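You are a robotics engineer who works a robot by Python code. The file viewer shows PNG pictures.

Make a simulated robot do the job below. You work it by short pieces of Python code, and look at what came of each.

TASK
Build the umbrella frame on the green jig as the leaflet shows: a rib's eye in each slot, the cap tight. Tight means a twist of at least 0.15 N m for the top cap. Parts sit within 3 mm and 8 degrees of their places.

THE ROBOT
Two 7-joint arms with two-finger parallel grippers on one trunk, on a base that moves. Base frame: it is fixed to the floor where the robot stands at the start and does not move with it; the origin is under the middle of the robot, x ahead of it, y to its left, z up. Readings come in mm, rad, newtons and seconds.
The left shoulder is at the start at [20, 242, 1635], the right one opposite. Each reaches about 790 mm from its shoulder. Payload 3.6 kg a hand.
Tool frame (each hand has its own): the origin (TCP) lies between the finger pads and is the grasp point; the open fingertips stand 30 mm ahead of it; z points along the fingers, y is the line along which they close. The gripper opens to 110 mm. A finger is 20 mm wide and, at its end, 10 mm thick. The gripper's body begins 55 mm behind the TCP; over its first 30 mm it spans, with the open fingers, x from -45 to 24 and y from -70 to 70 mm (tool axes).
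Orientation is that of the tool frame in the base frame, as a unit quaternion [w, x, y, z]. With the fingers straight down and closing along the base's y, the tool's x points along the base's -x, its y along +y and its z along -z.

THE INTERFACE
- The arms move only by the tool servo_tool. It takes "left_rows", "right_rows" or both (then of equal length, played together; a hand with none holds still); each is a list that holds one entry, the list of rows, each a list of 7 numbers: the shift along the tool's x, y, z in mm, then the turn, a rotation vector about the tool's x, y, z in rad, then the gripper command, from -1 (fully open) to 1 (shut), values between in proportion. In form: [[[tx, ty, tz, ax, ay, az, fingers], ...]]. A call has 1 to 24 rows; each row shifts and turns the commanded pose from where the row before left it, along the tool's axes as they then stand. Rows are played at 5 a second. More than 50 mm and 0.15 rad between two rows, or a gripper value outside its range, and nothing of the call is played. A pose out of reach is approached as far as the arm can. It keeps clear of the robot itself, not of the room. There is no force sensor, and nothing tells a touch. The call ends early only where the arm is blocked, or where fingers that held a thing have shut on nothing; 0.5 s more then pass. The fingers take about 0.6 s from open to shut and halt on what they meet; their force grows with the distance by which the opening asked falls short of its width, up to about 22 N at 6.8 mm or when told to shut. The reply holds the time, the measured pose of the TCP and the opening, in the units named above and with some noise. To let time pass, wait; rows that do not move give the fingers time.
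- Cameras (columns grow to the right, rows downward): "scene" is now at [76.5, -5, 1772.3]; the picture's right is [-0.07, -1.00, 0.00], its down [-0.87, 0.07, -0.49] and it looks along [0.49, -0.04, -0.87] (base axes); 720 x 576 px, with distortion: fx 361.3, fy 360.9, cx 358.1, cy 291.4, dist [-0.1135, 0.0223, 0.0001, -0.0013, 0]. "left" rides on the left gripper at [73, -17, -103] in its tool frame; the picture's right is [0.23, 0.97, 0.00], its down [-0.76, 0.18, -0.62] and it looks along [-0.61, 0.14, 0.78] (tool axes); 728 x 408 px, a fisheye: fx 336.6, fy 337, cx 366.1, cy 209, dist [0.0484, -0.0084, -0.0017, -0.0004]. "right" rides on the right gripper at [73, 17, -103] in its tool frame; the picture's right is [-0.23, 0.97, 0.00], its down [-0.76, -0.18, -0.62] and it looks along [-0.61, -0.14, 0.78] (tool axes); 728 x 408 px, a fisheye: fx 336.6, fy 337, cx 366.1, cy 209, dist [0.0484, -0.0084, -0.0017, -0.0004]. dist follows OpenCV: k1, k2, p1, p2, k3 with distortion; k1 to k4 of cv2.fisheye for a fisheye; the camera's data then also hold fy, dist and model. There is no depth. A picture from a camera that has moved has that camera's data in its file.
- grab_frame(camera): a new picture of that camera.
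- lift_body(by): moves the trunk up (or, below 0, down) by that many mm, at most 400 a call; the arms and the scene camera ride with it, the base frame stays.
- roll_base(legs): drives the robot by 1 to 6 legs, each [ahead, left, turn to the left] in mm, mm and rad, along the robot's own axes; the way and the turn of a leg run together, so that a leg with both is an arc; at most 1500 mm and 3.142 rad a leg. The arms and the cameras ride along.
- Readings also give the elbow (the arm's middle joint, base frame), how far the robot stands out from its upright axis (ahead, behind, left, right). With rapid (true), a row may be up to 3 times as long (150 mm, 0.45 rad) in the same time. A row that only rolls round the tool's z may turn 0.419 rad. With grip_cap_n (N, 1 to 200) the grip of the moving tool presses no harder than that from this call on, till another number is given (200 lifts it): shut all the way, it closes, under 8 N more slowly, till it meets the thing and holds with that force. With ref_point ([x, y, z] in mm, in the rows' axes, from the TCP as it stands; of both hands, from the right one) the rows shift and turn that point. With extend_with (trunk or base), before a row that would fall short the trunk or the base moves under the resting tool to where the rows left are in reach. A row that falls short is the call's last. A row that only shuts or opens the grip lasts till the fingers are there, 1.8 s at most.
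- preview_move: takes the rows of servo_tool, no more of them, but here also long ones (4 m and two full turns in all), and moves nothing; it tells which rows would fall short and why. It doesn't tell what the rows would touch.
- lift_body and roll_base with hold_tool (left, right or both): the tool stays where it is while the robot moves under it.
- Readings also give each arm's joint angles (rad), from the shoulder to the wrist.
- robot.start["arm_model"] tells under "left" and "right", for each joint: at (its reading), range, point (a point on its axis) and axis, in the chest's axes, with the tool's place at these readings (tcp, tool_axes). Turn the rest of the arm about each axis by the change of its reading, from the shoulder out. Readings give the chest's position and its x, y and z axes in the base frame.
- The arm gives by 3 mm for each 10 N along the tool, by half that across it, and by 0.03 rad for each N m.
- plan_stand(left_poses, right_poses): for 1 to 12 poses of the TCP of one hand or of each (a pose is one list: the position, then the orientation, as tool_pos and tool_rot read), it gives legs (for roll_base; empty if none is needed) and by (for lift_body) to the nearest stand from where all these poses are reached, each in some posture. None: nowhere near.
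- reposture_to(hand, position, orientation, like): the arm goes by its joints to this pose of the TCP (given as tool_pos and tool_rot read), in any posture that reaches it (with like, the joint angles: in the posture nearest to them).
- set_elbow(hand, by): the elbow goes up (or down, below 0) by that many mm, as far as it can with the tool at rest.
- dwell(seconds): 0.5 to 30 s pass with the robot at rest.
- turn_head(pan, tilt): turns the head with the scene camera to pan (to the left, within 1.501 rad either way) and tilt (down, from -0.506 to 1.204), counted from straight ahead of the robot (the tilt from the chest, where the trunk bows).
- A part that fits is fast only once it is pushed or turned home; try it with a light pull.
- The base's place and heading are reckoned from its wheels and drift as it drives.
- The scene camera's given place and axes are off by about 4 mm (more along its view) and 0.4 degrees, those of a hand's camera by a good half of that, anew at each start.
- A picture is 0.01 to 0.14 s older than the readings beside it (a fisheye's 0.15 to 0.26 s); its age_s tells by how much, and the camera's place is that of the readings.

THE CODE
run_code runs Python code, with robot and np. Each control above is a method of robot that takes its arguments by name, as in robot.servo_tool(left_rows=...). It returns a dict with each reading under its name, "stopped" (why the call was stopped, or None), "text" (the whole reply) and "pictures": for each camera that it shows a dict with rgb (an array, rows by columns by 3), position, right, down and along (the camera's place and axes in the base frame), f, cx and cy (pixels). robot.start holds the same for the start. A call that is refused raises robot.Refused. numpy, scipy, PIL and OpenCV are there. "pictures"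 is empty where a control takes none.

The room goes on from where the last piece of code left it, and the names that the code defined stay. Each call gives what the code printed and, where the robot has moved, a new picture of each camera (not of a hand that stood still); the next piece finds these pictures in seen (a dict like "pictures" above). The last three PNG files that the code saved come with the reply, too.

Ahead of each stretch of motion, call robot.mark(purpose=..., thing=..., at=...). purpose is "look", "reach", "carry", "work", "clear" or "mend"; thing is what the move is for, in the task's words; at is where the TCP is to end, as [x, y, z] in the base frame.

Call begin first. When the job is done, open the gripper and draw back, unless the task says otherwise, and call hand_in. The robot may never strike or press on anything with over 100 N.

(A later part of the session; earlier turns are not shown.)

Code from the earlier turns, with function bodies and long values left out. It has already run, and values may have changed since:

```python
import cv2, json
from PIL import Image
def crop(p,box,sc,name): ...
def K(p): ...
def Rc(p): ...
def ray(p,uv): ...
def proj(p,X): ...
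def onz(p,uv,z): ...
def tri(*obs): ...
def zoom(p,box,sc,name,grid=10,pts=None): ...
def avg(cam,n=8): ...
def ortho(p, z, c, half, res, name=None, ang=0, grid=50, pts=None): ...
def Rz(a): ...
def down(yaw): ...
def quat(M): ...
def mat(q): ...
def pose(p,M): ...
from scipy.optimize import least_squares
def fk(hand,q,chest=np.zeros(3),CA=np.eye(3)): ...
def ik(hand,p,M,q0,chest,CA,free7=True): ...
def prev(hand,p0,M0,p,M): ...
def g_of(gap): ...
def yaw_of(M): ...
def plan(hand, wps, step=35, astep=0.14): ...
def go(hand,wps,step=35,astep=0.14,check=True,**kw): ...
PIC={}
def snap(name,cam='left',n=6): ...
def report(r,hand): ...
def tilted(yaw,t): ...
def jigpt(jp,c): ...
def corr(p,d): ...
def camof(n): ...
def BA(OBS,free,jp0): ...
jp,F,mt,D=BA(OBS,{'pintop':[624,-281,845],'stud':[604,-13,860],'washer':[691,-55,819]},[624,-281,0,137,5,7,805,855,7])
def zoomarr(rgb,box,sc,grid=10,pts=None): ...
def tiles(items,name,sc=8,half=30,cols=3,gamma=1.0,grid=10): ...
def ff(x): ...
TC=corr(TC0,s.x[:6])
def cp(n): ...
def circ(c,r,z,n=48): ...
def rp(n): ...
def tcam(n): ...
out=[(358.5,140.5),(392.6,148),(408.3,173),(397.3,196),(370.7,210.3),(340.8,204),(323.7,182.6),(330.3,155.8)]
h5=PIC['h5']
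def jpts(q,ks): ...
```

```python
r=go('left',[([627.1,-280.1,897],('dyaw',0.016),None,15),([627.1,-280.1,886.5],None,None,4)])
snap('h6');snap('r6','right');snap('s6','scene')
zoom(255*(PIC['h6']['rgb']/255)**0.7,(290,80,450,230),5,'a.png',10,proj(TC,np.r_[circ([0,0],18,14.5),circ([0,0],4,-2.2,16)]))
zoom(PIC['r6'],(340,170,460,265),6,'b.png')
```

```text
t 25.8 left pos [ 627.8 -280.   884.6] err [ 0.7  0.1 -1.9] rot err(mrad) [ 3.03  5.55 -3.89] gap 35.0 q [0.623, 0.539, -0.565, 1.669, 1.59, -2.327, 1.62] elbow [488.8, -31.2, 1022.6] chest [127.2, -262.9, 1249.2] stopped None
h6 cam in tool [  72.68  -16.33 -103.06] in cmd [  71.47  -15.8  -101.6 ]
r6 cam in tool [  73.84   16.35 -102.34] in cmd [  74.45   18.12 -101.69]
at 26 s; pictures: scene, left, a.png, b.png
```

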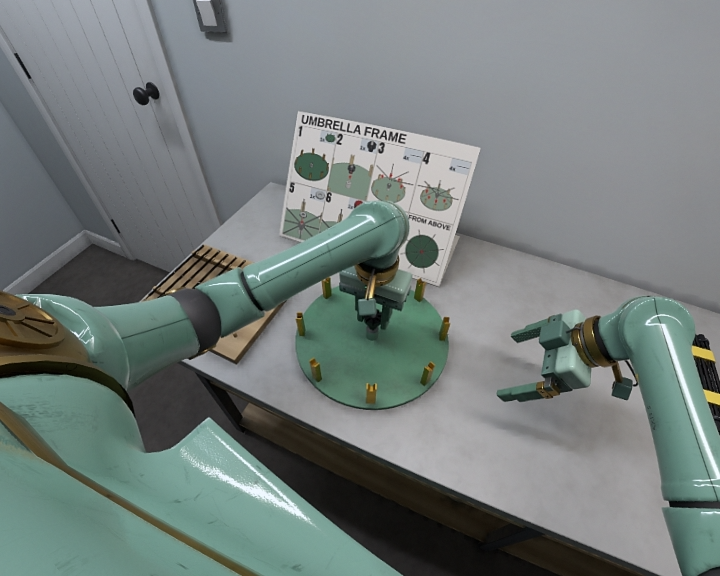

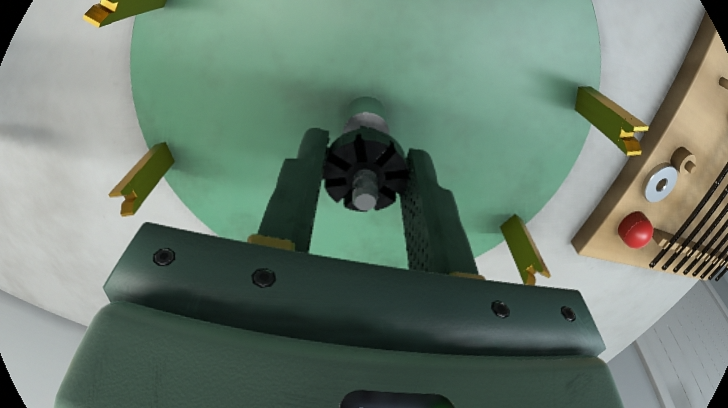

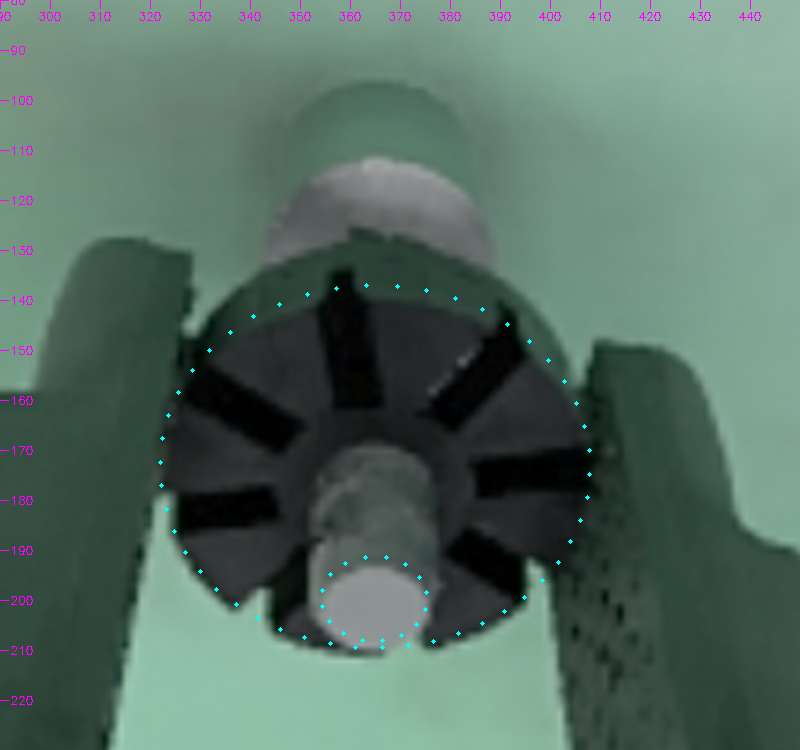

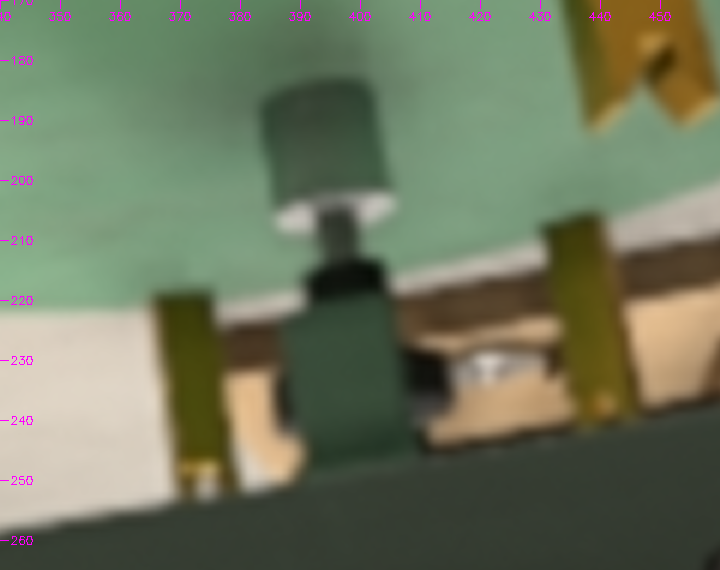

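```python
robot.mark(purpose='work',thing='press the hub home on the jig pin',at=[627,-280,873])
r=go('left',[([627.0,-280.0,877],None,None,4)])
snap('h7');snap('r7','right')
if r['left_tool_pos'][2]<878:
    r=go('left',[([627.0,-280.0,871],None,None,3)])
    snap('h7');snap('r7','right')
zoom(255*(PIC['h7']['rgb']/255)**0.7,(290,80,450,230),5,'a.png',10,proj(TC,np.r_[circ([0,0],18,14.5),circ([0,0],4,-2.2,16)]))
zoom(PIC['r7'],(340,170,460,265),6,'b.png')
```

```text
t 26.7 left pos [ 627.1 -280.3  876.6] err [ 0.1 -0.3 -0.4] rot err(mrad) [ 5.    5.2  -3.89] gap 35.0 q [0.611, 0.531, -0.562, 1.653, 1.552, -2.297, 1.588] elbow [484.0, -35.4, 1017.9] chest [126.5, -262.7, 1249.3] stopped None
h7 cam in tool [  74.03  -18.01 -102.36] in cmd [  73.23  -18.27 -102.4 ]
r7 cam in tool [  73.94   16.23 -102.29] in cmd [  74.21   18.53 -102.13]
t 27.3 left pos [ 626.6 -279.2  875.6] err [-0.4  0.8  4.6] rot err(mrad) [ 1.61 -2.32 -3.89] gap 35.0 q [0.597, 0.517, -0.539, 1.655, 1.534, -2.304, 1.578] elbow [477.7, -37.6, 1016.2] chest [126.5, -263.4, 1249.4] stopped None
h7 cam in tool [  71.43  -18.47 -103.16] in cmd [  72.32  -17.82 -107.6 ]
r7 cam in tool [  72.93   18.75 -101.8 ] in cmd [  74.02   20.88 -101.64]
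at 27 s; pictures: scene, left, a.png, b.png
```

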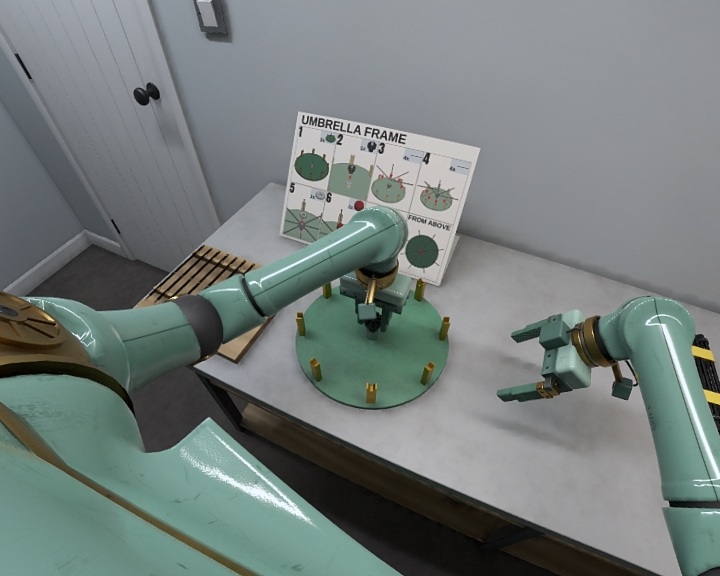

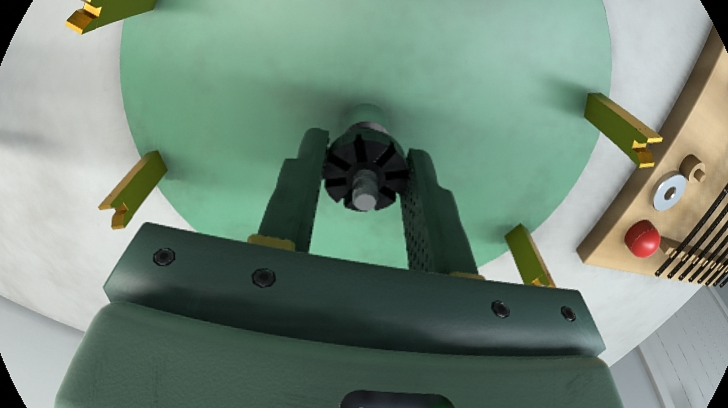

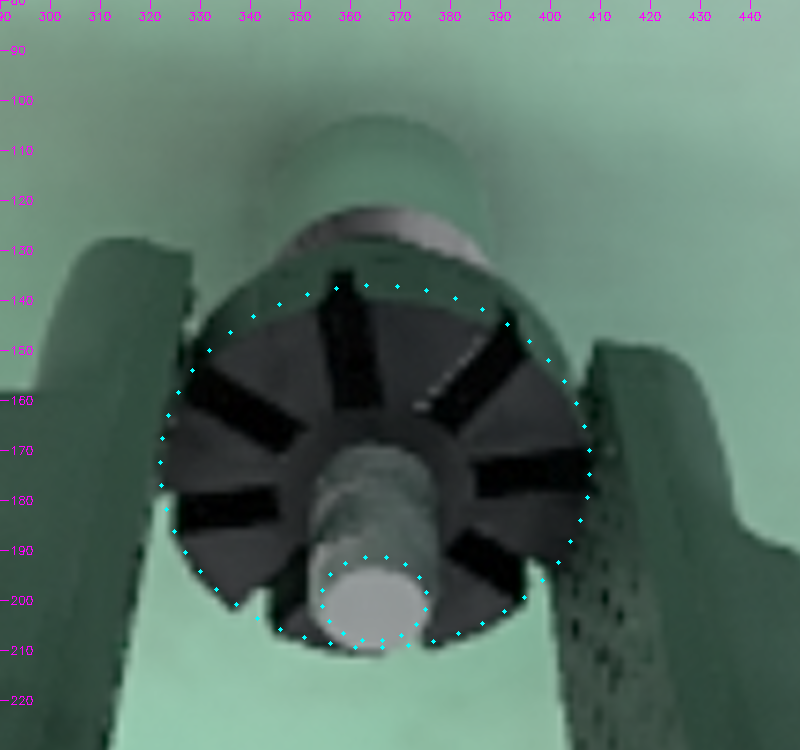

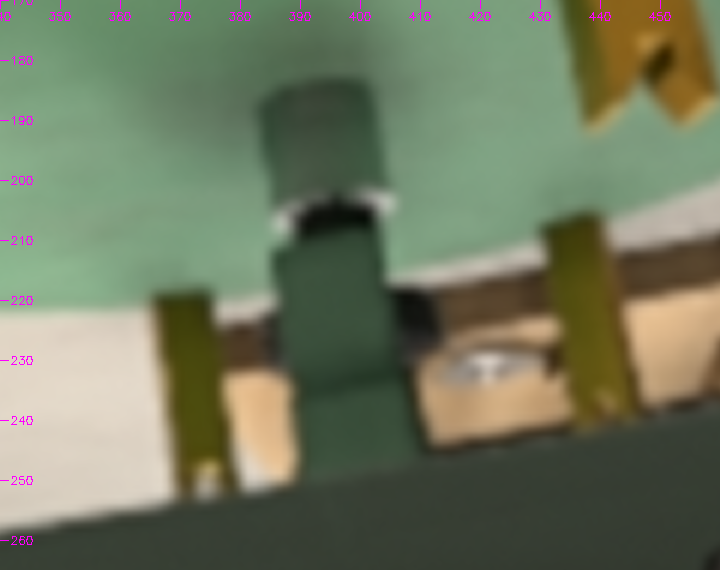

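```python
r=go('left',[([626.8,-279.6,878.5],None,None,4)])
snap('h8');snap('r8','right')
tiles([(PIC['r7'],(398,212)),(PIC['r8'],(398,212))],'b.png',10,25,2)
tiles([(PIC['h7'],(365,130)),(PIC['h8'],(365,130)),(PIC['h7'],(640,145)),(PIC['h8'],(640,145))],'a.png',7,32,2)
```

```text
t 28.0 left pos [ 626.8 -278.9  875.9] err [ 0.   0.7 -2.6] rot err(mrad) [ 2.32  1.61 -5.85] gap 35.0 q [0.597, 0.524, -0.541, 1.662, 1.546, -2.309, 1.585] elbow [480.5, -34.8, 1014.3] chest [127.7, -264.9, 1249.0] stopped None
h8 cam in tool [  72.44  -18.4  -103.26] in cmd [  72.56  -17.48 -100.8 ]
r8 cam in tool [  72.5    18.2  -101.78] in cmd [  74.85   18.66 -101.12]
at 28 s; pictures: scene, b.png, a.png
```

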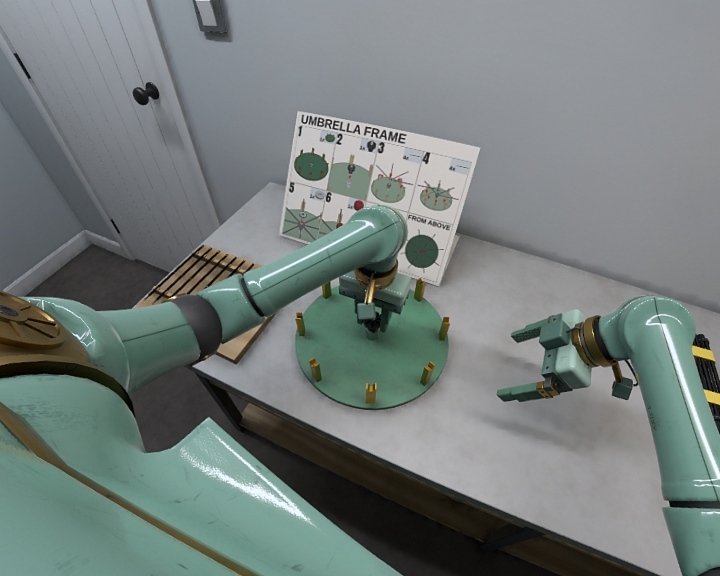

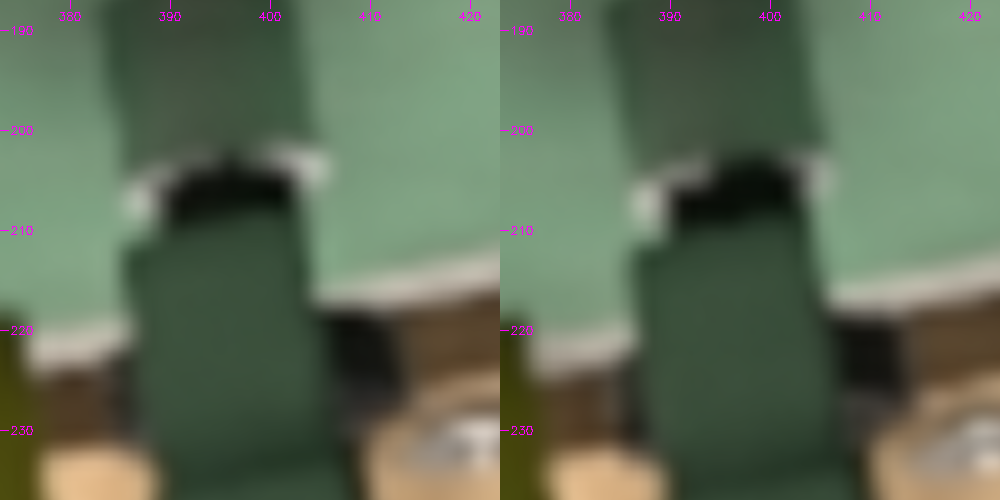

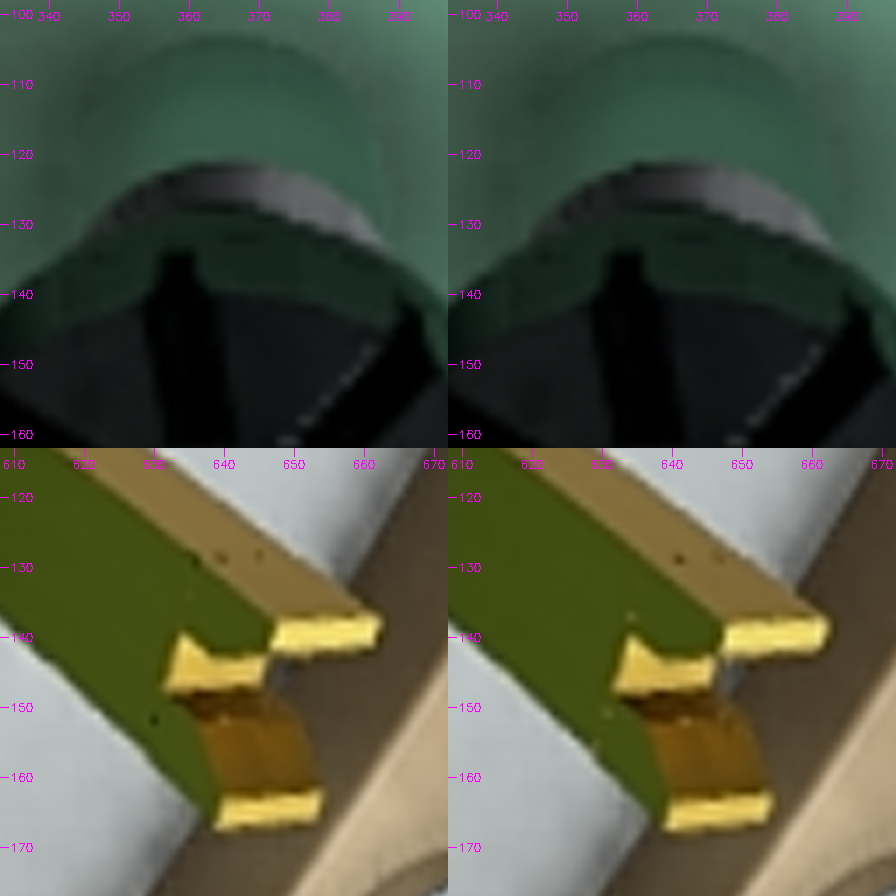

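```python
def onplane(p,uv,n,x0):
    d=ray(p,uv);o=p['position'];return o+d*((x0-o)@n)/(d@n)
a=jp[2]+np.pi/2;n=np.array([np.cos(a),np.sin(a),0]);x0=jigpt(jp,(2,-1,0,0))
for nm,u,ut in [('j1',(563.7,130),(569,145)),('h5',(595.3,115.8),(601.3,132)),('h7',(631.6,147.9),(638.5,167.6))]:
    print(nm,onplane(rp(nm),u,n,x0),onplane(rp(nm),ut,n,x0))
balls=[(456.5,108.7),(494.5,120.4),(528.3,132.2),(558.5,143),(584.8,153.4),(608,163.5),(628.3,171),(646,179)]
B=onz(cp('h2'),balls,832.3);print(B,np.linalg.norm(np.diff(B,axis=0),axis=1))
zoom(PIC['h3'],(440,130,700,330),4.6,'a.png')
ortho(cp('h2'),832.3,(680,110),(120,75),0.2,'b.png',np.radians(-22.3),10)
```

```text
j1 [ 625.99 -147.26  858.69] [ 631.59 -147.21  867.49]
h5 [ 628.05 -147.24  857.2 ] [ 634.08 -147.18  865.74]
h7 [ 626.77 -147.25  856.9 ] [ 632.6  -147.2   865.76]
[[604.91  40.02 832.3 ]
 [614.62  63.56 832.3 ]
 [624.58  86.87 832.3 ]
 [634.25 110.28 832.3 ]
 [644.13 133.48 832.3 ]
 [654.45 156.95 832.3 ]
 [663.14 179.87 832.3 ]
 [672.92 203.01 832.3 ]] [25.47 25.34 25.33 25.22 25.64 24.51 25.12]
at 28 s; pictures: a.png, b.png
```

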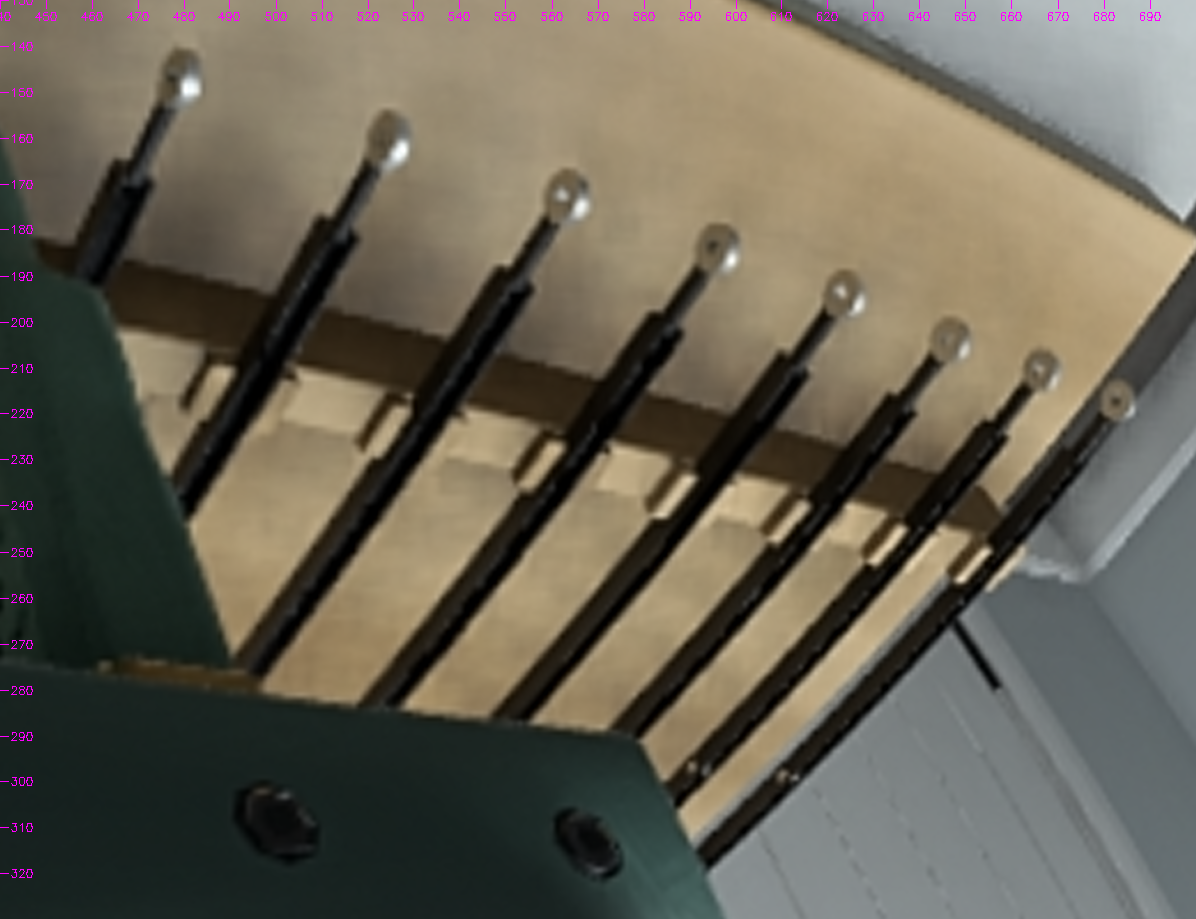

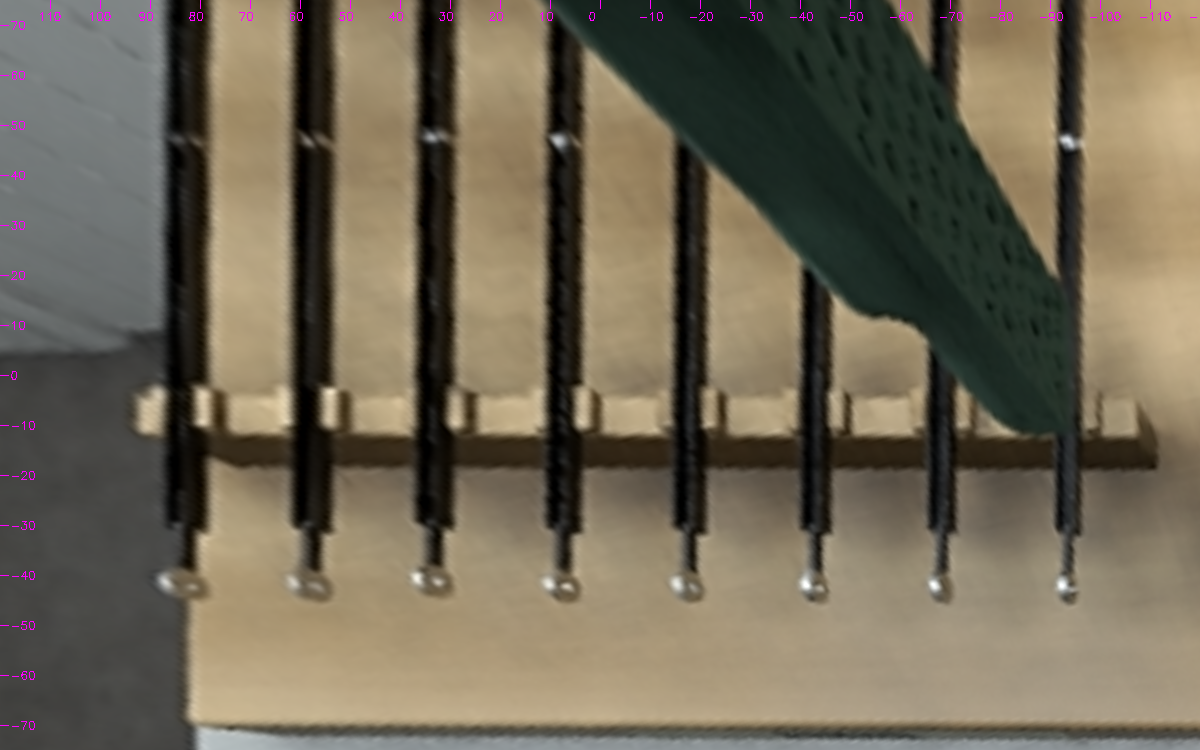

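```python
TY=np.radians(-22.6);TU=np.array([np.cos(TY),np.sin(TY),0]);TV=np.array([-np.sin(TY),np.cos(TY),0])
HUB=np.array([627.4,-279.2,861.0]);GD=55.
def Z(p,z): return np.array([p[0],p[1],z],float)
def L3(p): return [round(float(x),1) for x in p]
robot.mark(purpose='clear',thing='hub',at=[627,-279,925])
r=go('left',[([626.8,-279.4,876],None,g_of(50)),([626.8,-279.4,880],None,None),([627,-279,922],None,None,25)])
snap('j2');snap('r9','right');snap('s9','scene')
gp=B[0]+GD*TU
robot.mark(purpose='reach',thing='first rib',at=L3(Z(gp,855)))
r=go('left',[([648,-90,922],down(TY),g_of(16)),(Z(gp,880),None,None)])
snap('p0a')
zoom(PIC['j2'],(315,85,415,185),9,'a.png',10,proj(rp('j2'),np.r_[circ(HUB,18,861),circ(HUB,4,877.7,16)]))
zoom(PIC['p0a'],(290,0,450,180),6,'b.png',10,proj(rp('p0a'),[B[0]+t*TU for t in range(0,60,5)]))
```

```text
t 29.3 left pos [ 627.7 -277.1  922.1] err [0.7 1.9 0.1] rot err(mrad) [2.32 1.61 2.02] gap 49.9 q [0.695, 0.599, -0.599, 1.745, 1.765, -2.431, 1.773] elbow [502.9, -25.6, 1041.2] chest [127.5, -264.7, 1249.1] stopped None
j2 cam in tool [  72.15  -18.73 -103.56] in cmd [  71.88  -17.02 -103.8 ]
r9 cam in tool [  72.2    18.59 -101.82] in cmd [  74.62   18.78 -100.96]
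t 32.2 left pos [655.4  18.1 882.5] err [-0.28 -0.78  2.5 ] rot err(mrad) [-0.39 -1.96 -2.31] gap 15.8 q [-0.117, 0.88, 0.293, 1.752, 1.623, -2.094, 0.845] elbow [395.9, 141.4, 1056.6] chest [127.5, -264.7, 1249.0] stopped None
p0a cam in tool [  72.98  -15.76 -102.15] in cmd [  73.18  -16.47 -104.5 ]
at 32 s; pictures: scene, left, a.png, b.png
```

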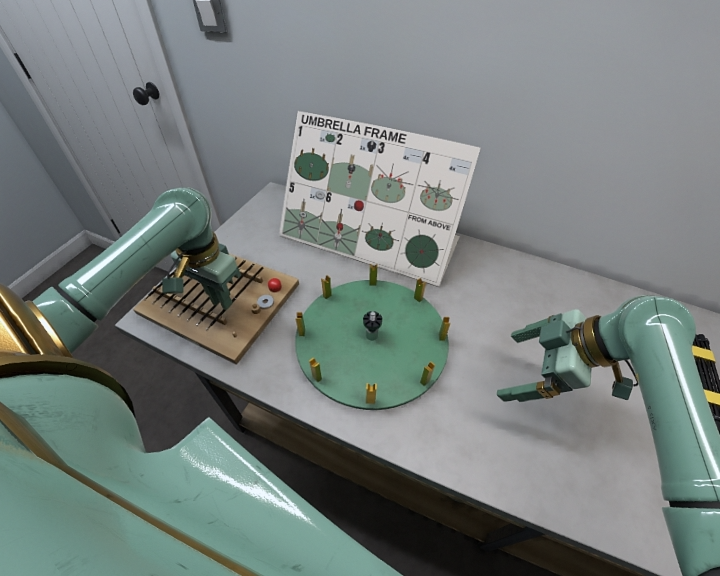

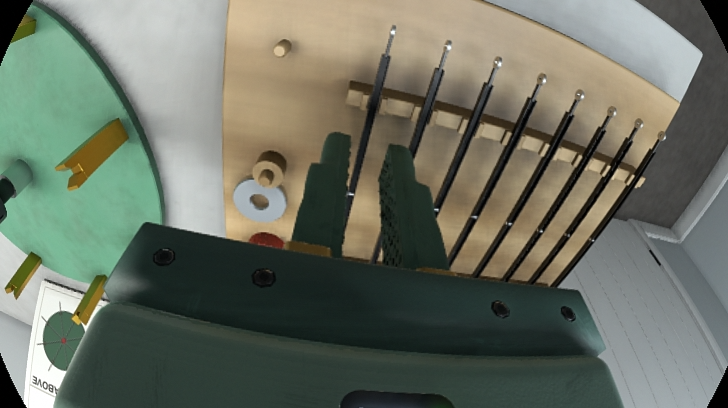

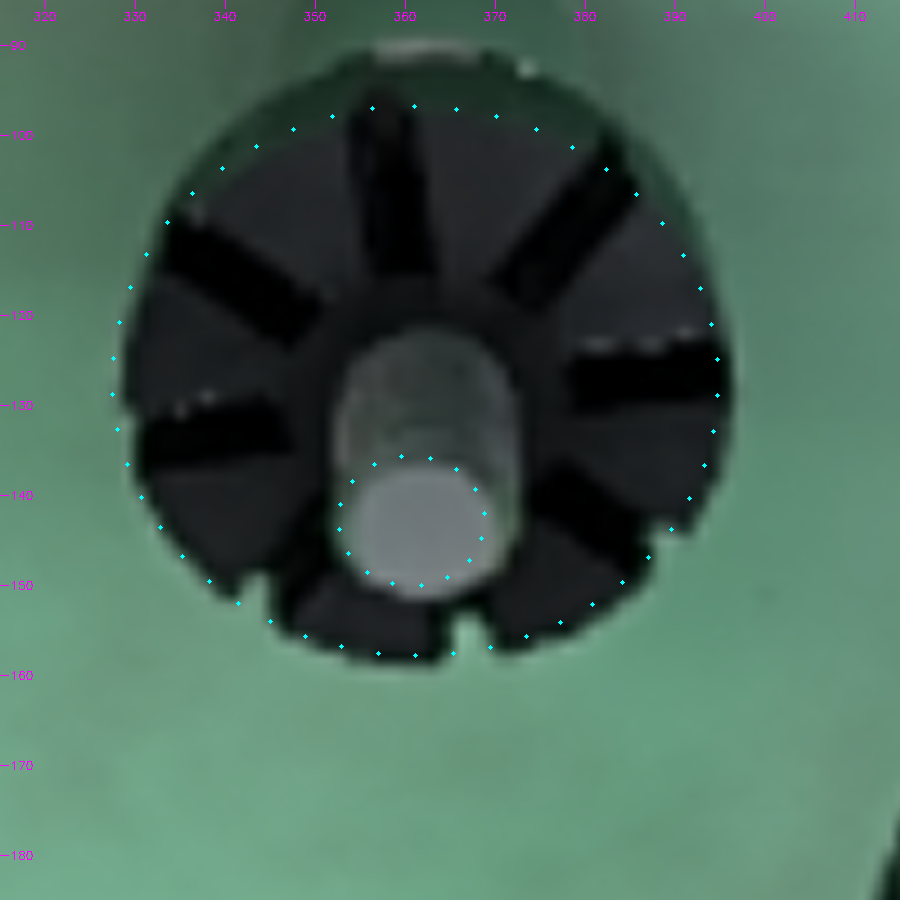

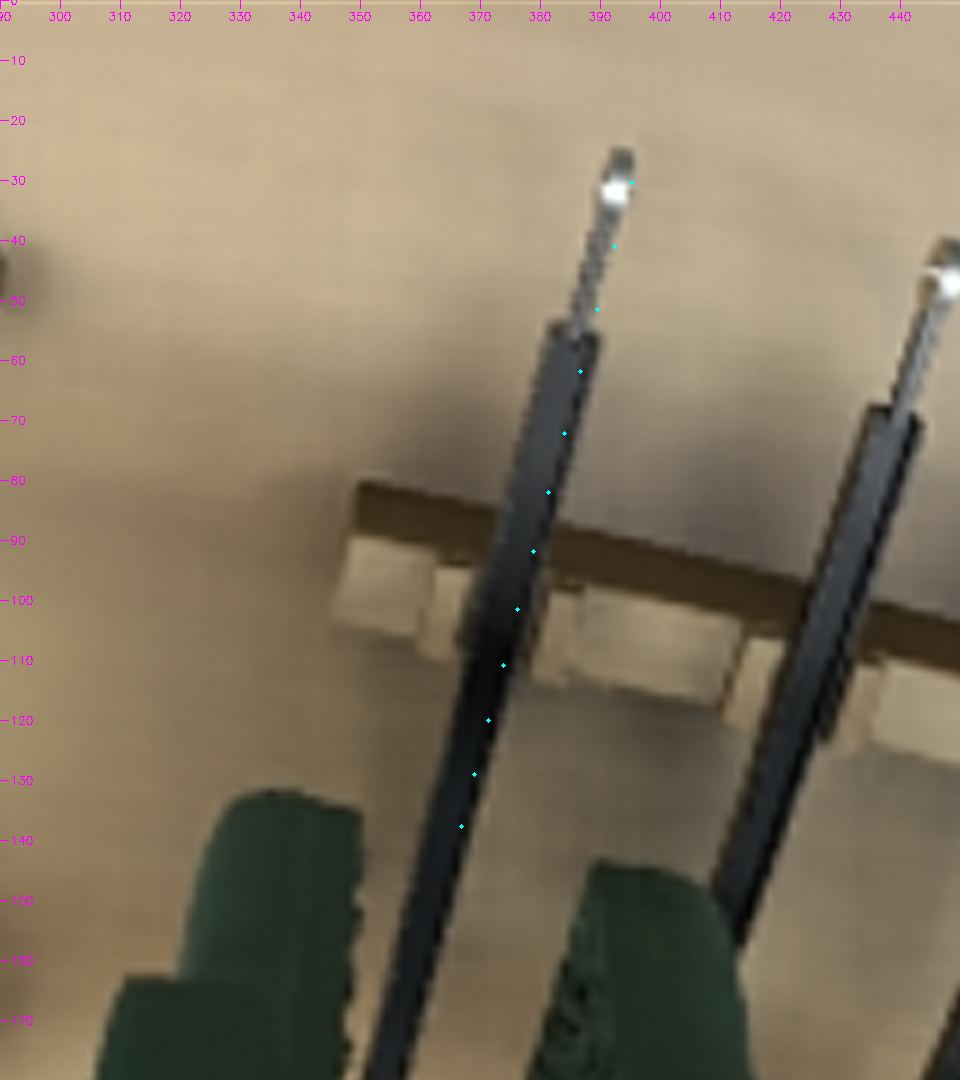

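```python
e3=[(479.5,136.3),(524.7,150),(563.3,172.5),(595.8,184),(623.7,194),(646.5,204),(666.3,210.5),(682.8,217)]
zoom(PIC['p0a'],(380,10,680,160),4,'b.png')
ea=[(392.9,29.7),(447.5,45.3),(498,62.3),(541.5,78.5),(579.5,95.5),(612,111.5),(638.5,123.5),(661.5,136)]
for i in range(8): print(tri((rp('h2'),balls[i]),(rp('h3'),e3[i]),(rp('p0a'),ea[i])))
def tortho(n,z,xr,yr,res=0.1):
    xs=np.arange(xr[0],xr[1],res);ys=np.arange(yr[0],yr[1],res)
    X=np.stack([xs[:,None]+0*ys[None],0*xs[:,None]+ys[None],np.full((len(xs),len(ys)),float(z))],-1)
    uv=proj(TC,X.reshape(-1,3)).reshape(len(xs),len(ys),2).astype(np.float32)
    return cv2.remap(np.ascontiguousarray(PIC[n]['rgb']).astype(np.float32),uv[...,0],uv[...,1],cv2.INTER_CUBIC),xs,ys
def tshow(n,z,xr,yr,res=0.1,gamma=0.7,pts=None):
    im,xs,ys=tortho(n,z,xr,yr,res);im=(255*(np.clip(im,0,255)/255)**gamma).astype(np.uint8)[::-1].copy();H=len(xs)
    for x in range(int(np.ceil(xr[0]/5))*5,int(xr[1]),5):
        r_=int(round(H-1-(x-xr[0])/res));cv2.line(im,(0,r_),(8,r_),(255,0,255),1);cv2.putText(im,str(x),(10,r_+4),0,0.38,(255,0,255),1)
    for y in range(int(np.ceil(yr[0]/5))*5,int(yr[1]),5):
        c_=int(round((y-yr[0])/res));cv2.line(im,(c_,0),(c_,8),(255,0,255),1);cv2.putText(im,str(y),(c_-6,20),0,0.38,(255,0,255),1)
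    if pts is not None:
        for q in pts: cv2.circle(im,(int(round((q[1]-yr[0])/res)),int(round(H-1-(q[0]-xr[0])/res))),1,(0,255,255),-1)
    return im
def ribfit(n,z):
    im,xs,ys=tortho(n,z,(-15,66),(-8,8));w=im[...,0]-im[...,2]  # wood is warm, rib is neutral
    pts=[];wd=[]
    for i,x in enumerate(xs):
        row=w[i];bg=np.percentile(row,85);m=row<bg*0.45
        j=np.argmin(np.convolve(row,np.ones(21)/21,'same')[30:-30])+30
        if not m[j] or bg<20: wd.append(0);continue
        a=j;b=j
        while a>0 and m[a-1]:a-=1
        while b<len(ys)-1 and m[b+1]:b+=1
        wd.append(ys[b]-ys[a])
        if a>0 and b<len(ys)-1 and 3.4<wd[-1]<5.8 and (x<10 or 30<x<40): pts.append((x,(ys[a]+ys[b])/2))
    pts=np.array(pts);k,c=np.polyfit(pts[:,0],pts[:,1],1);wd=np.array(wd)
    red=im[...,0];prof=np.array([np.mean([np.interp(k*x+c+s,ys,red[i]) for s in(-1.5,1.5)])/np.mean([np.interp(k*x+c+s,ys,red[i]) for s in(-4.5,4.5)]) for i,x in enumerate(xs)])
    d=np.convolve(prof,np.r_[np.ones(8),-np.ones(8)],'same');d[(xs<36)|(xs>51)]=0
    return dict(y0=c,slope=k,xend=xs[np.argmax(d)],n=len(pts),xr=(pts[0,0].round(1),pts[-1,0].round(1)),res=np.std(pts[:,1]-k*pts[:,0]-c))
f=ribfit('p0a',882.5-833);print(f)
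Image.fromarray(tshow('p0a',49.5,(-15,66),(-15,35),pts=[(x,f['y0']+f['slope']*x) for x in np.arange(f['xend'],-15,-3)])).save('a.png')
zoom(PIC['p0a'],(220,140,310,255),8,'c.png')
```

```text
(array([605.68,  40.76, 825.01]), [array([-1.7, -5.1]), array([-0.8,  6.6]), array([ 2.9, -0.3])])
(array([616.84,  65.96, 822.79]), [array([-1.5, -4.9]), array([-1. ,  5.9]), array([3., 0.])])
(array([626.12,  87.96, 829.15]), [array([-0.8, -1.8]), array([0.4, 1.5]), array([0.7, 0.8])])
(array([636.08, 111.8 , 829.16]), [array([-0.8, -1.6]), array([0.5, 1.1]), array([0.5, 1. ])])
(array([647.14, 136.84, 827.93]), [array([-0.2, -1.4]), array([-0.,  1.]), array([0.3, 0.7])])
(array([658.09, 161.32, 827.84]), [array([ 0.1, -1.1]), array([0.2, 0.6]), array([-0.3,  0.8])])
(array([667.  , 184.84, 827.96]), [array([ 0.1, -1. ]), array([0.1, 0.6]), array([-0.3,  0.6])])
(array([677.69, 209.84, 827.16]), [array([ 0.4, -1. ]), array([0.1, 0.6]), array([-0.6,  0.6])])
{'y0': np.float64(-0.2637248598545765), 'slope': np.float64(0.00023194641492500317), 'xend': np.float64(43.69999999999979), 'n': 351, 'xr': (np.float64(-15.0), np.float64(40.0)), 'res': np.float64(0.07185484647965577)}
at 32 s; pictures: b.png, a.png, c.png
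```

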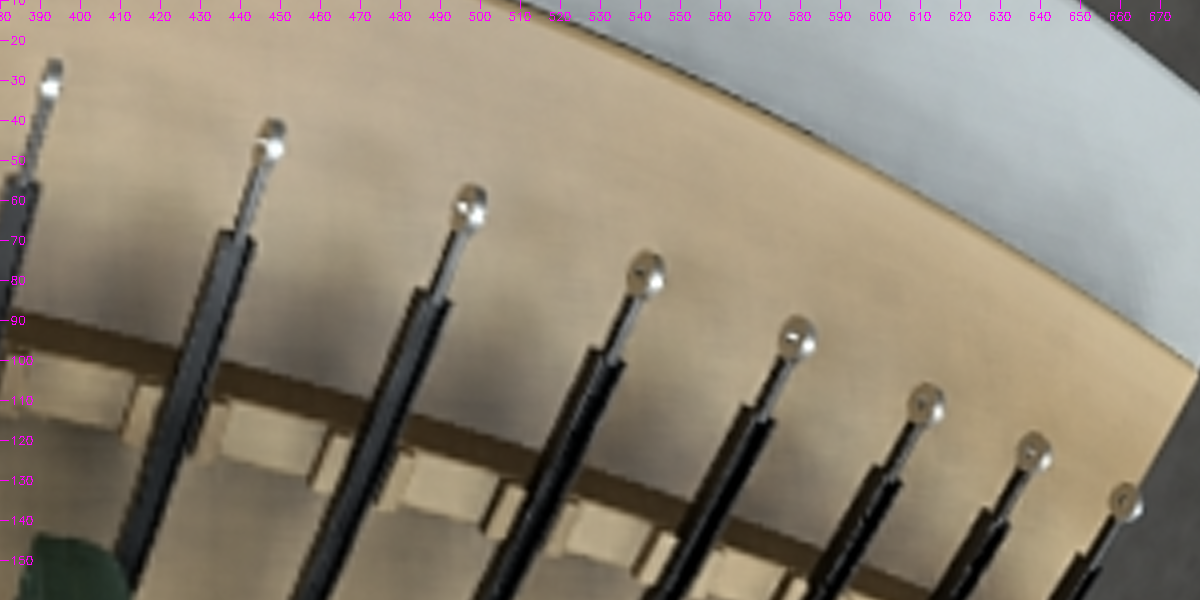

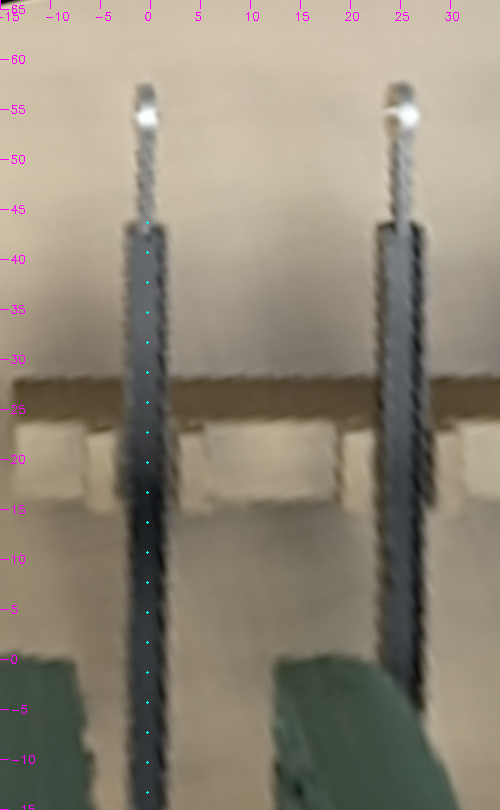

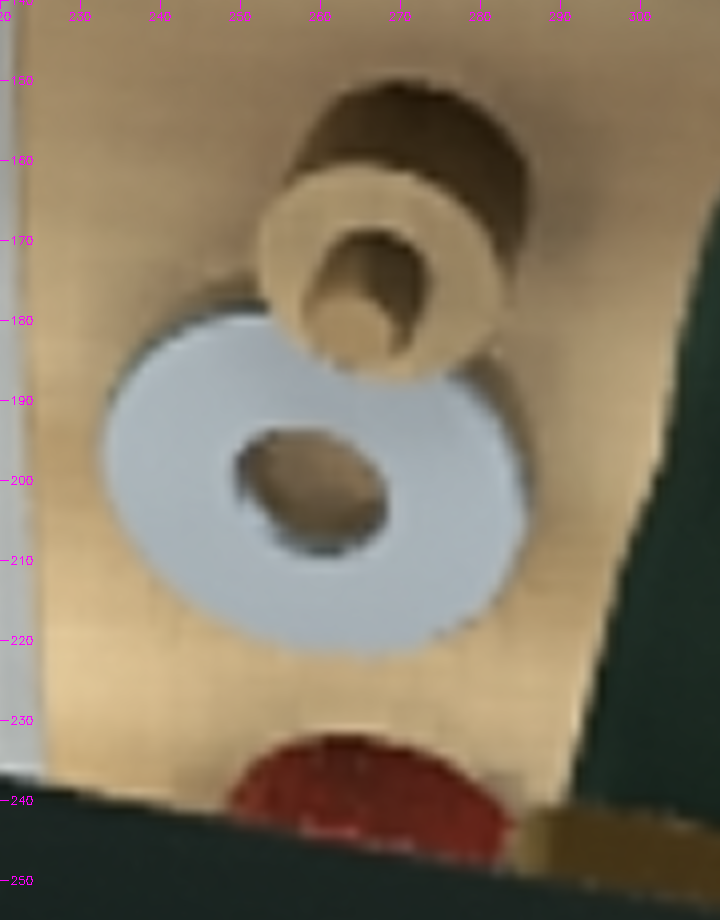

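```python
print('rib tip',tri((cp('j1'),(621,249)),(cp('a1'),(661.5,225))))
lf=onz(cp('s3'),[(279,235),(439,286)],802);print('leaflet',lf,(lf-HUB)@TU)
RE=12.3
def ang(k): return jp[2]+k*np.pi/4
def er(k): return np.array([np.cos(ang(k)),np.sin(ang(k)),0])
r=go('left',[(Z(gp-0.6*TV,852),None,None,15)])
snap('p0b');print(ribfit('p0b',r['left_tool_pos'][2]-831))
r=go('left',[(None,None,1.0)])
snap('p0c')
k=-1;pl=HUB+(RE+GD)*er(k)
robot.mark(purpose='carry',thing='first rib to its slot',at=L3(Z(pl,880)))
r=go('left',[(Z(gp-0.6*TV,870),None,None,18),(Z(gp+0.1*(pl-gp),910),None,None),(Z(gp+0.95*(pl-gp),912),('dyaw',ang(k)-TY),None),(Z(pl,905),None,None),(Z(pl,894),None,None)])
snap('q0a');snap('r10','right');snap('s10','scene')
Image.fromarray(np.hstack([tshow('p0b',21,(0,90),(-15,15)),tshow('p0c',21,(0,90),(-15,15)),tshow('q0a',21,(0,90),(-25,25),gamma=.5)])).save('a.png')
zoom(PIC['r10'],(250,170,460,275),5,'b.png')
```

```text
rib tip (array([778.83, -29.46, 831.83]), [array([-0., -0.]), array([0., 0.])])
leaflet [[ 922.93  -36.54  802.  ]
 [ 768.21 -426.35  802.  ]] [179.59 186.55]
t 33.0 left pos [656.3  17.2 853.3] err [ 0.85 -1.13  1.3 ] rot err(mrad) [ 0.    0.   -2.31] gap 15.8 q [-0.094, 0.826, 0.258, 1.689, 1.522, -2.025, 0.763] elbow [391.5, 132.4, 1038.8] chest [127.5, -264.6, 1249.0] stopped None
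p0b cam in tool [  72.4   -18.19 -102.5 ] in cmd [  71.22  -18.73 -103.8 ]
{'y0': np.float64(1.2826425342102827), 'slope': np.float64(0.0005420426874095255), 'xend': np.float64(44.19999999999979), 'n': 233, 'xr': (np.float64(-15.0), np.float64(40.0)), 'res': np.float64(0.042837141638058636)}
t 33.6 left pos [655.4  16.1 852.5] err [-0.05 -2.23  0.5 ] rot err(mrad) [ 0.    0.   -2.31] gap 2.8 q [-0.096, 0.824, 0.26, 1.693, 1.52, -2.025, 0.764] elbow [388.8, 132.1, 1039.5] chest [127.5, -264.7, 1249.0] stopped None
p0c cam in tool [  72.75  -16.82 -103.4 ] in cmd [  71.98  -18.73 -103.9 ]
t 36.8 left pos [ 674.6 -327.5  895.8] err [-0.86 -1.19  1.8 ] rot err(mrad) [-1.1   2.61  0.31] gap 2.8 q [0.794, 0.377, -0.543, 1.363, 1.471, -2.293, 1.051] elbow [502.5, -99.2, 1038.2] chest [127.5, -264.6, 1249.2] stopped None
q0a cam in tool [  72.35  -17.98 -102.57] in cmd [  72.02  -19.19 -104.5 ]
r10 cam in tool [  72.59   18.48 -101.56] in cmd [  74.49   18.82 -100.99]
at 37 s; pictures: scene, left, a.png, b.png
```

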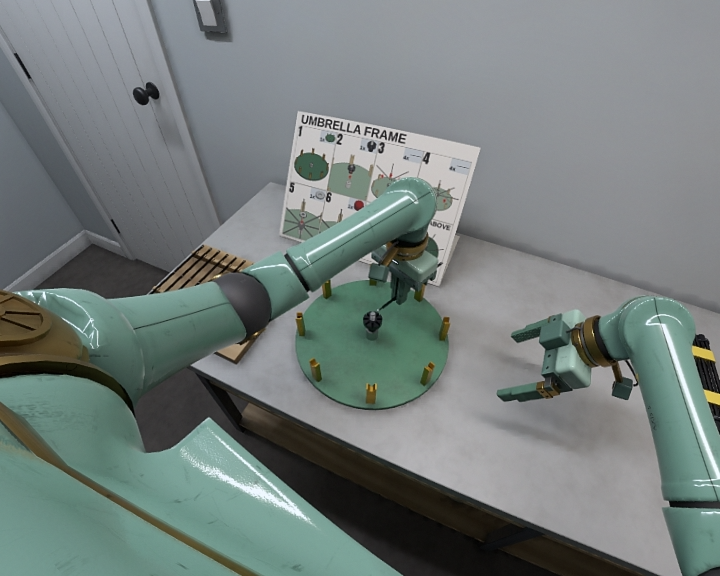

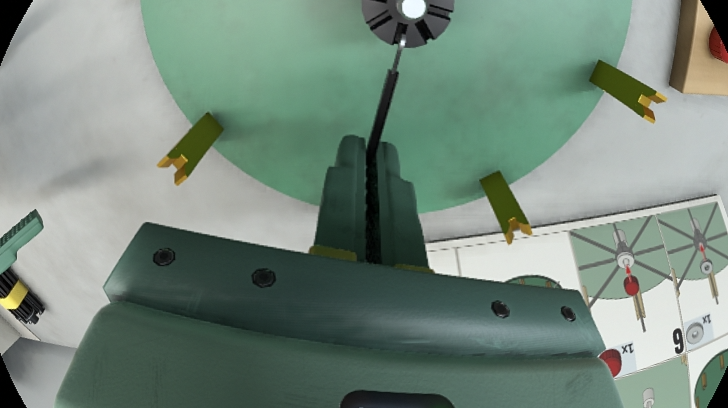

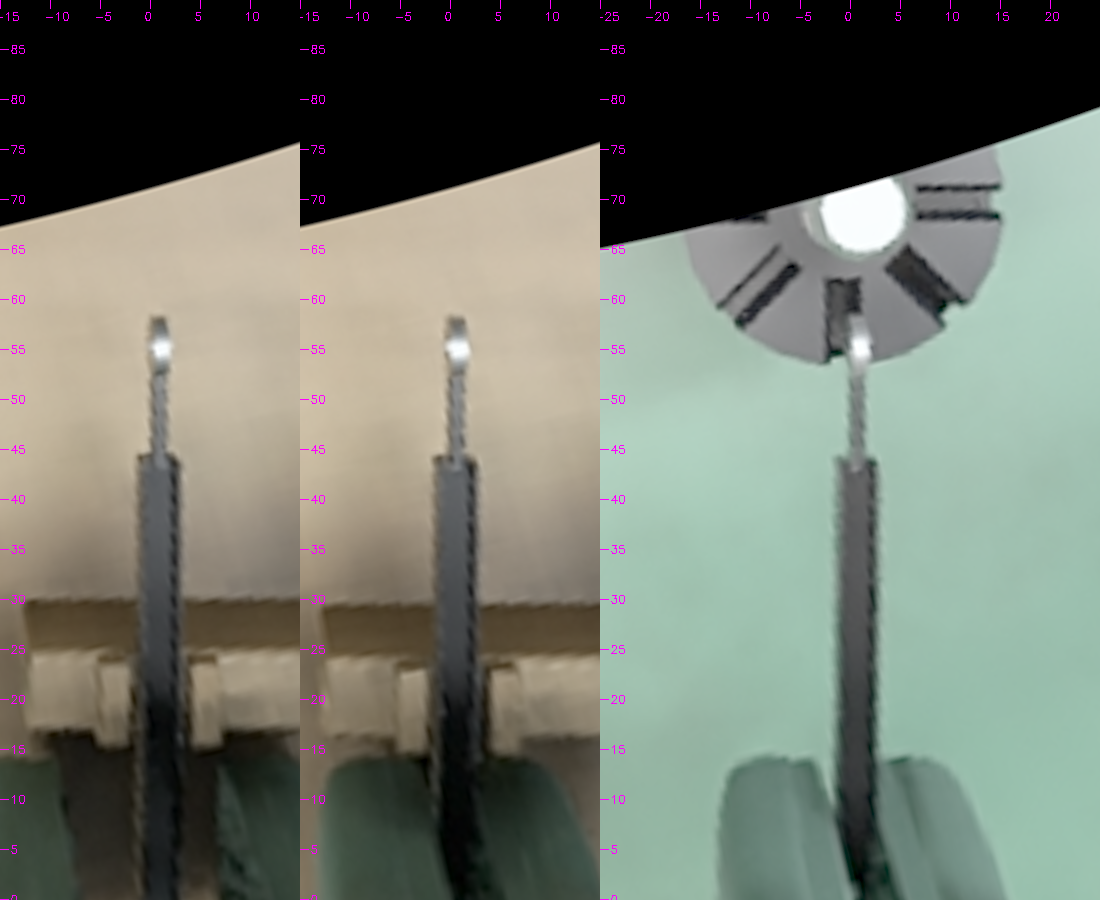

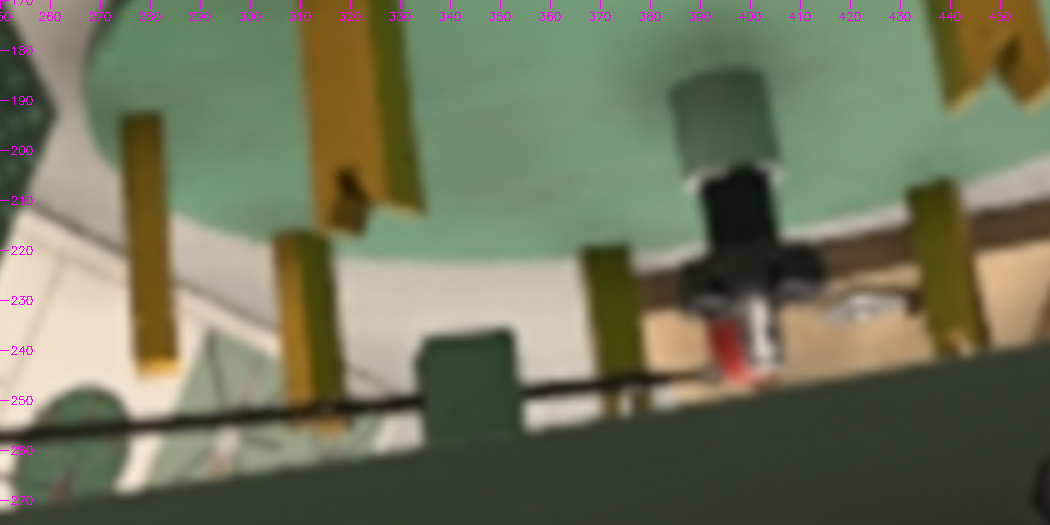

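```python
from scipy.ndimage import map_coordinates, gaussian_filter
def samp(n,X,cam=None):
    uv=proj(TC if cam is None else cam,X.reshape(-1,3)).reshape(-1,2);rgb=PIC[n]['rgb']
    v=np.stack([map_coordinates(rgb[...,c],[uv[:,1],uv[:,0]],order=1,cval=np.nan) for c in range(3)],-1)
    return v.reshape(X.shape[:-1]+(3,))
def hubfit(n):
    p=PIC[n];c=p['tM'].T@(HUB-p['tp']);z=c[2];c=c[:2].copy()
    for it in range(2):
        A=np.radians([a+d for a in np.arange(22.5,360,45) for d in np.arange(-11,12,2.)]);rs=np.arange(14,22,0.1)
        X=np.stack([c[0]+np.cos(A)[:,None]*rs,c[1]+np.sin(A)[:,None]*rs,np.full((len(A),len(rs)),z)],-1)
        v=samp(n,X);E=[]
        for i in range(len(A)):
            if np.isnan(v[i]).any(): continue
            g=v[i,:,1];a,b=np.median(g[:12]),np.median(g[-12:])
            if b-a<15: continue
            j=np.nonzero(g<(a+b)/2)[0][-1];E.append(X[i,j]+[0.05*np.cos(A[i]),0.05*np.sin(A[i]),0])
        E=np.array(E);s=least_squares(lambda x:np.linalg.norm(E[:,:2]-x[:2],axis=1)-x[2],[*c,18],loss='soft_l1',f_scale=0.1);c=s.x[:2]
    return dict(c=np.r_[c,z],r=s.x[2].round(2),n=len(E),res=np.median(np.abs(s.fun)).round(2))
def heldfit(n,z=21):
    im,xs,ys=tortho(n,z,(16,64),(-7,8));g=im[...,1];pts=[]
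    for i,x in enumerate(xs):
        if not 17<x<41: continue
        row=g[i];bg=np.percentile(row,80);fg=np.percentile(row,12);m=np.nonzero(row<(bg+fg)/2)[0];pts.append((x,(ys[m[0]]+ys[m[-1]])/2))
    pts=np.array(pts);k,c=np.polyfit(pts[:,0],pts[:,1],1)
    prof=np.array([np.mean([np.interp(k*x+c+s,ys,g[i]) for s in(-1.5,1.5)]) for i,x in enumerate(xs)])
    d=np.convolve(prof,np.r_[np.ones(8),-np.ones(8)],'same');d[(xs<38)|(xs>49)]=0;xe=xs[np.argmax(d)]+11.2
    return dict(eye=np.array([xe,k*xe+c,z]),slope=k.round(4),res=np.std(pts[:,1]-k*pts[:,0]-c).round(2))
def jigcam(n,hf):
    # camera pose shifted so that the hub is where it's seen
    p=PIC[n];q=rp(n);q['position']=q['position']+(HUB-(p['tp']+p['tM']@hf['c']));return q
jp2=jp.copy();jp2[:2]=HUB[:2];jp2[6:8]+=0.9
def jpts(q,ks): return proj(q,[jigpt(jp2,(k,a,b,c)) for k in ks for a in (-1,1) for b in (-1,1) for c in (0,1)])
hf=hubfit('q0a');ef=heldfit('q0a');print(hf,ef,'hub world',PIC['q0a']['tp']+PIC['q0a']['tM']@hf['c'])
q=jigcam('q0a',hf)
tiles([(q,jpts(q,[kk]).mean(0),jpts(q,[kk])) for kk in (-2,0,1)],'b.png',5,42)
Image.fromarray(tshow('q0a',hf['c'][2],(35,80),(-25,25),0.06,pts=np.r_[circ(hf['c'],18,0),[hf['c']-[t,0,0] for t in range(8,19)]])).save('a.png')
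Image.fromarray(zoomarr(PIC['q0a']['rgb'],(560,200,728,400),5,0)[::-1,::-1]).save('c.png')
```

```text
{'c': array([68.96,  0.91, 34.87]), 'r': np.float64(18.04), 'n': 53, 'res': np.float64(0.04)} {'eye': array([55.5 ,  0.78, 21.  ]), 'slope': np.float64(0.0029), 'res': np.float64(0.04)} hub world [ 625.88 -278.63  861.  ]
at 37 s; pictures: b.png, a.png, c.png
```

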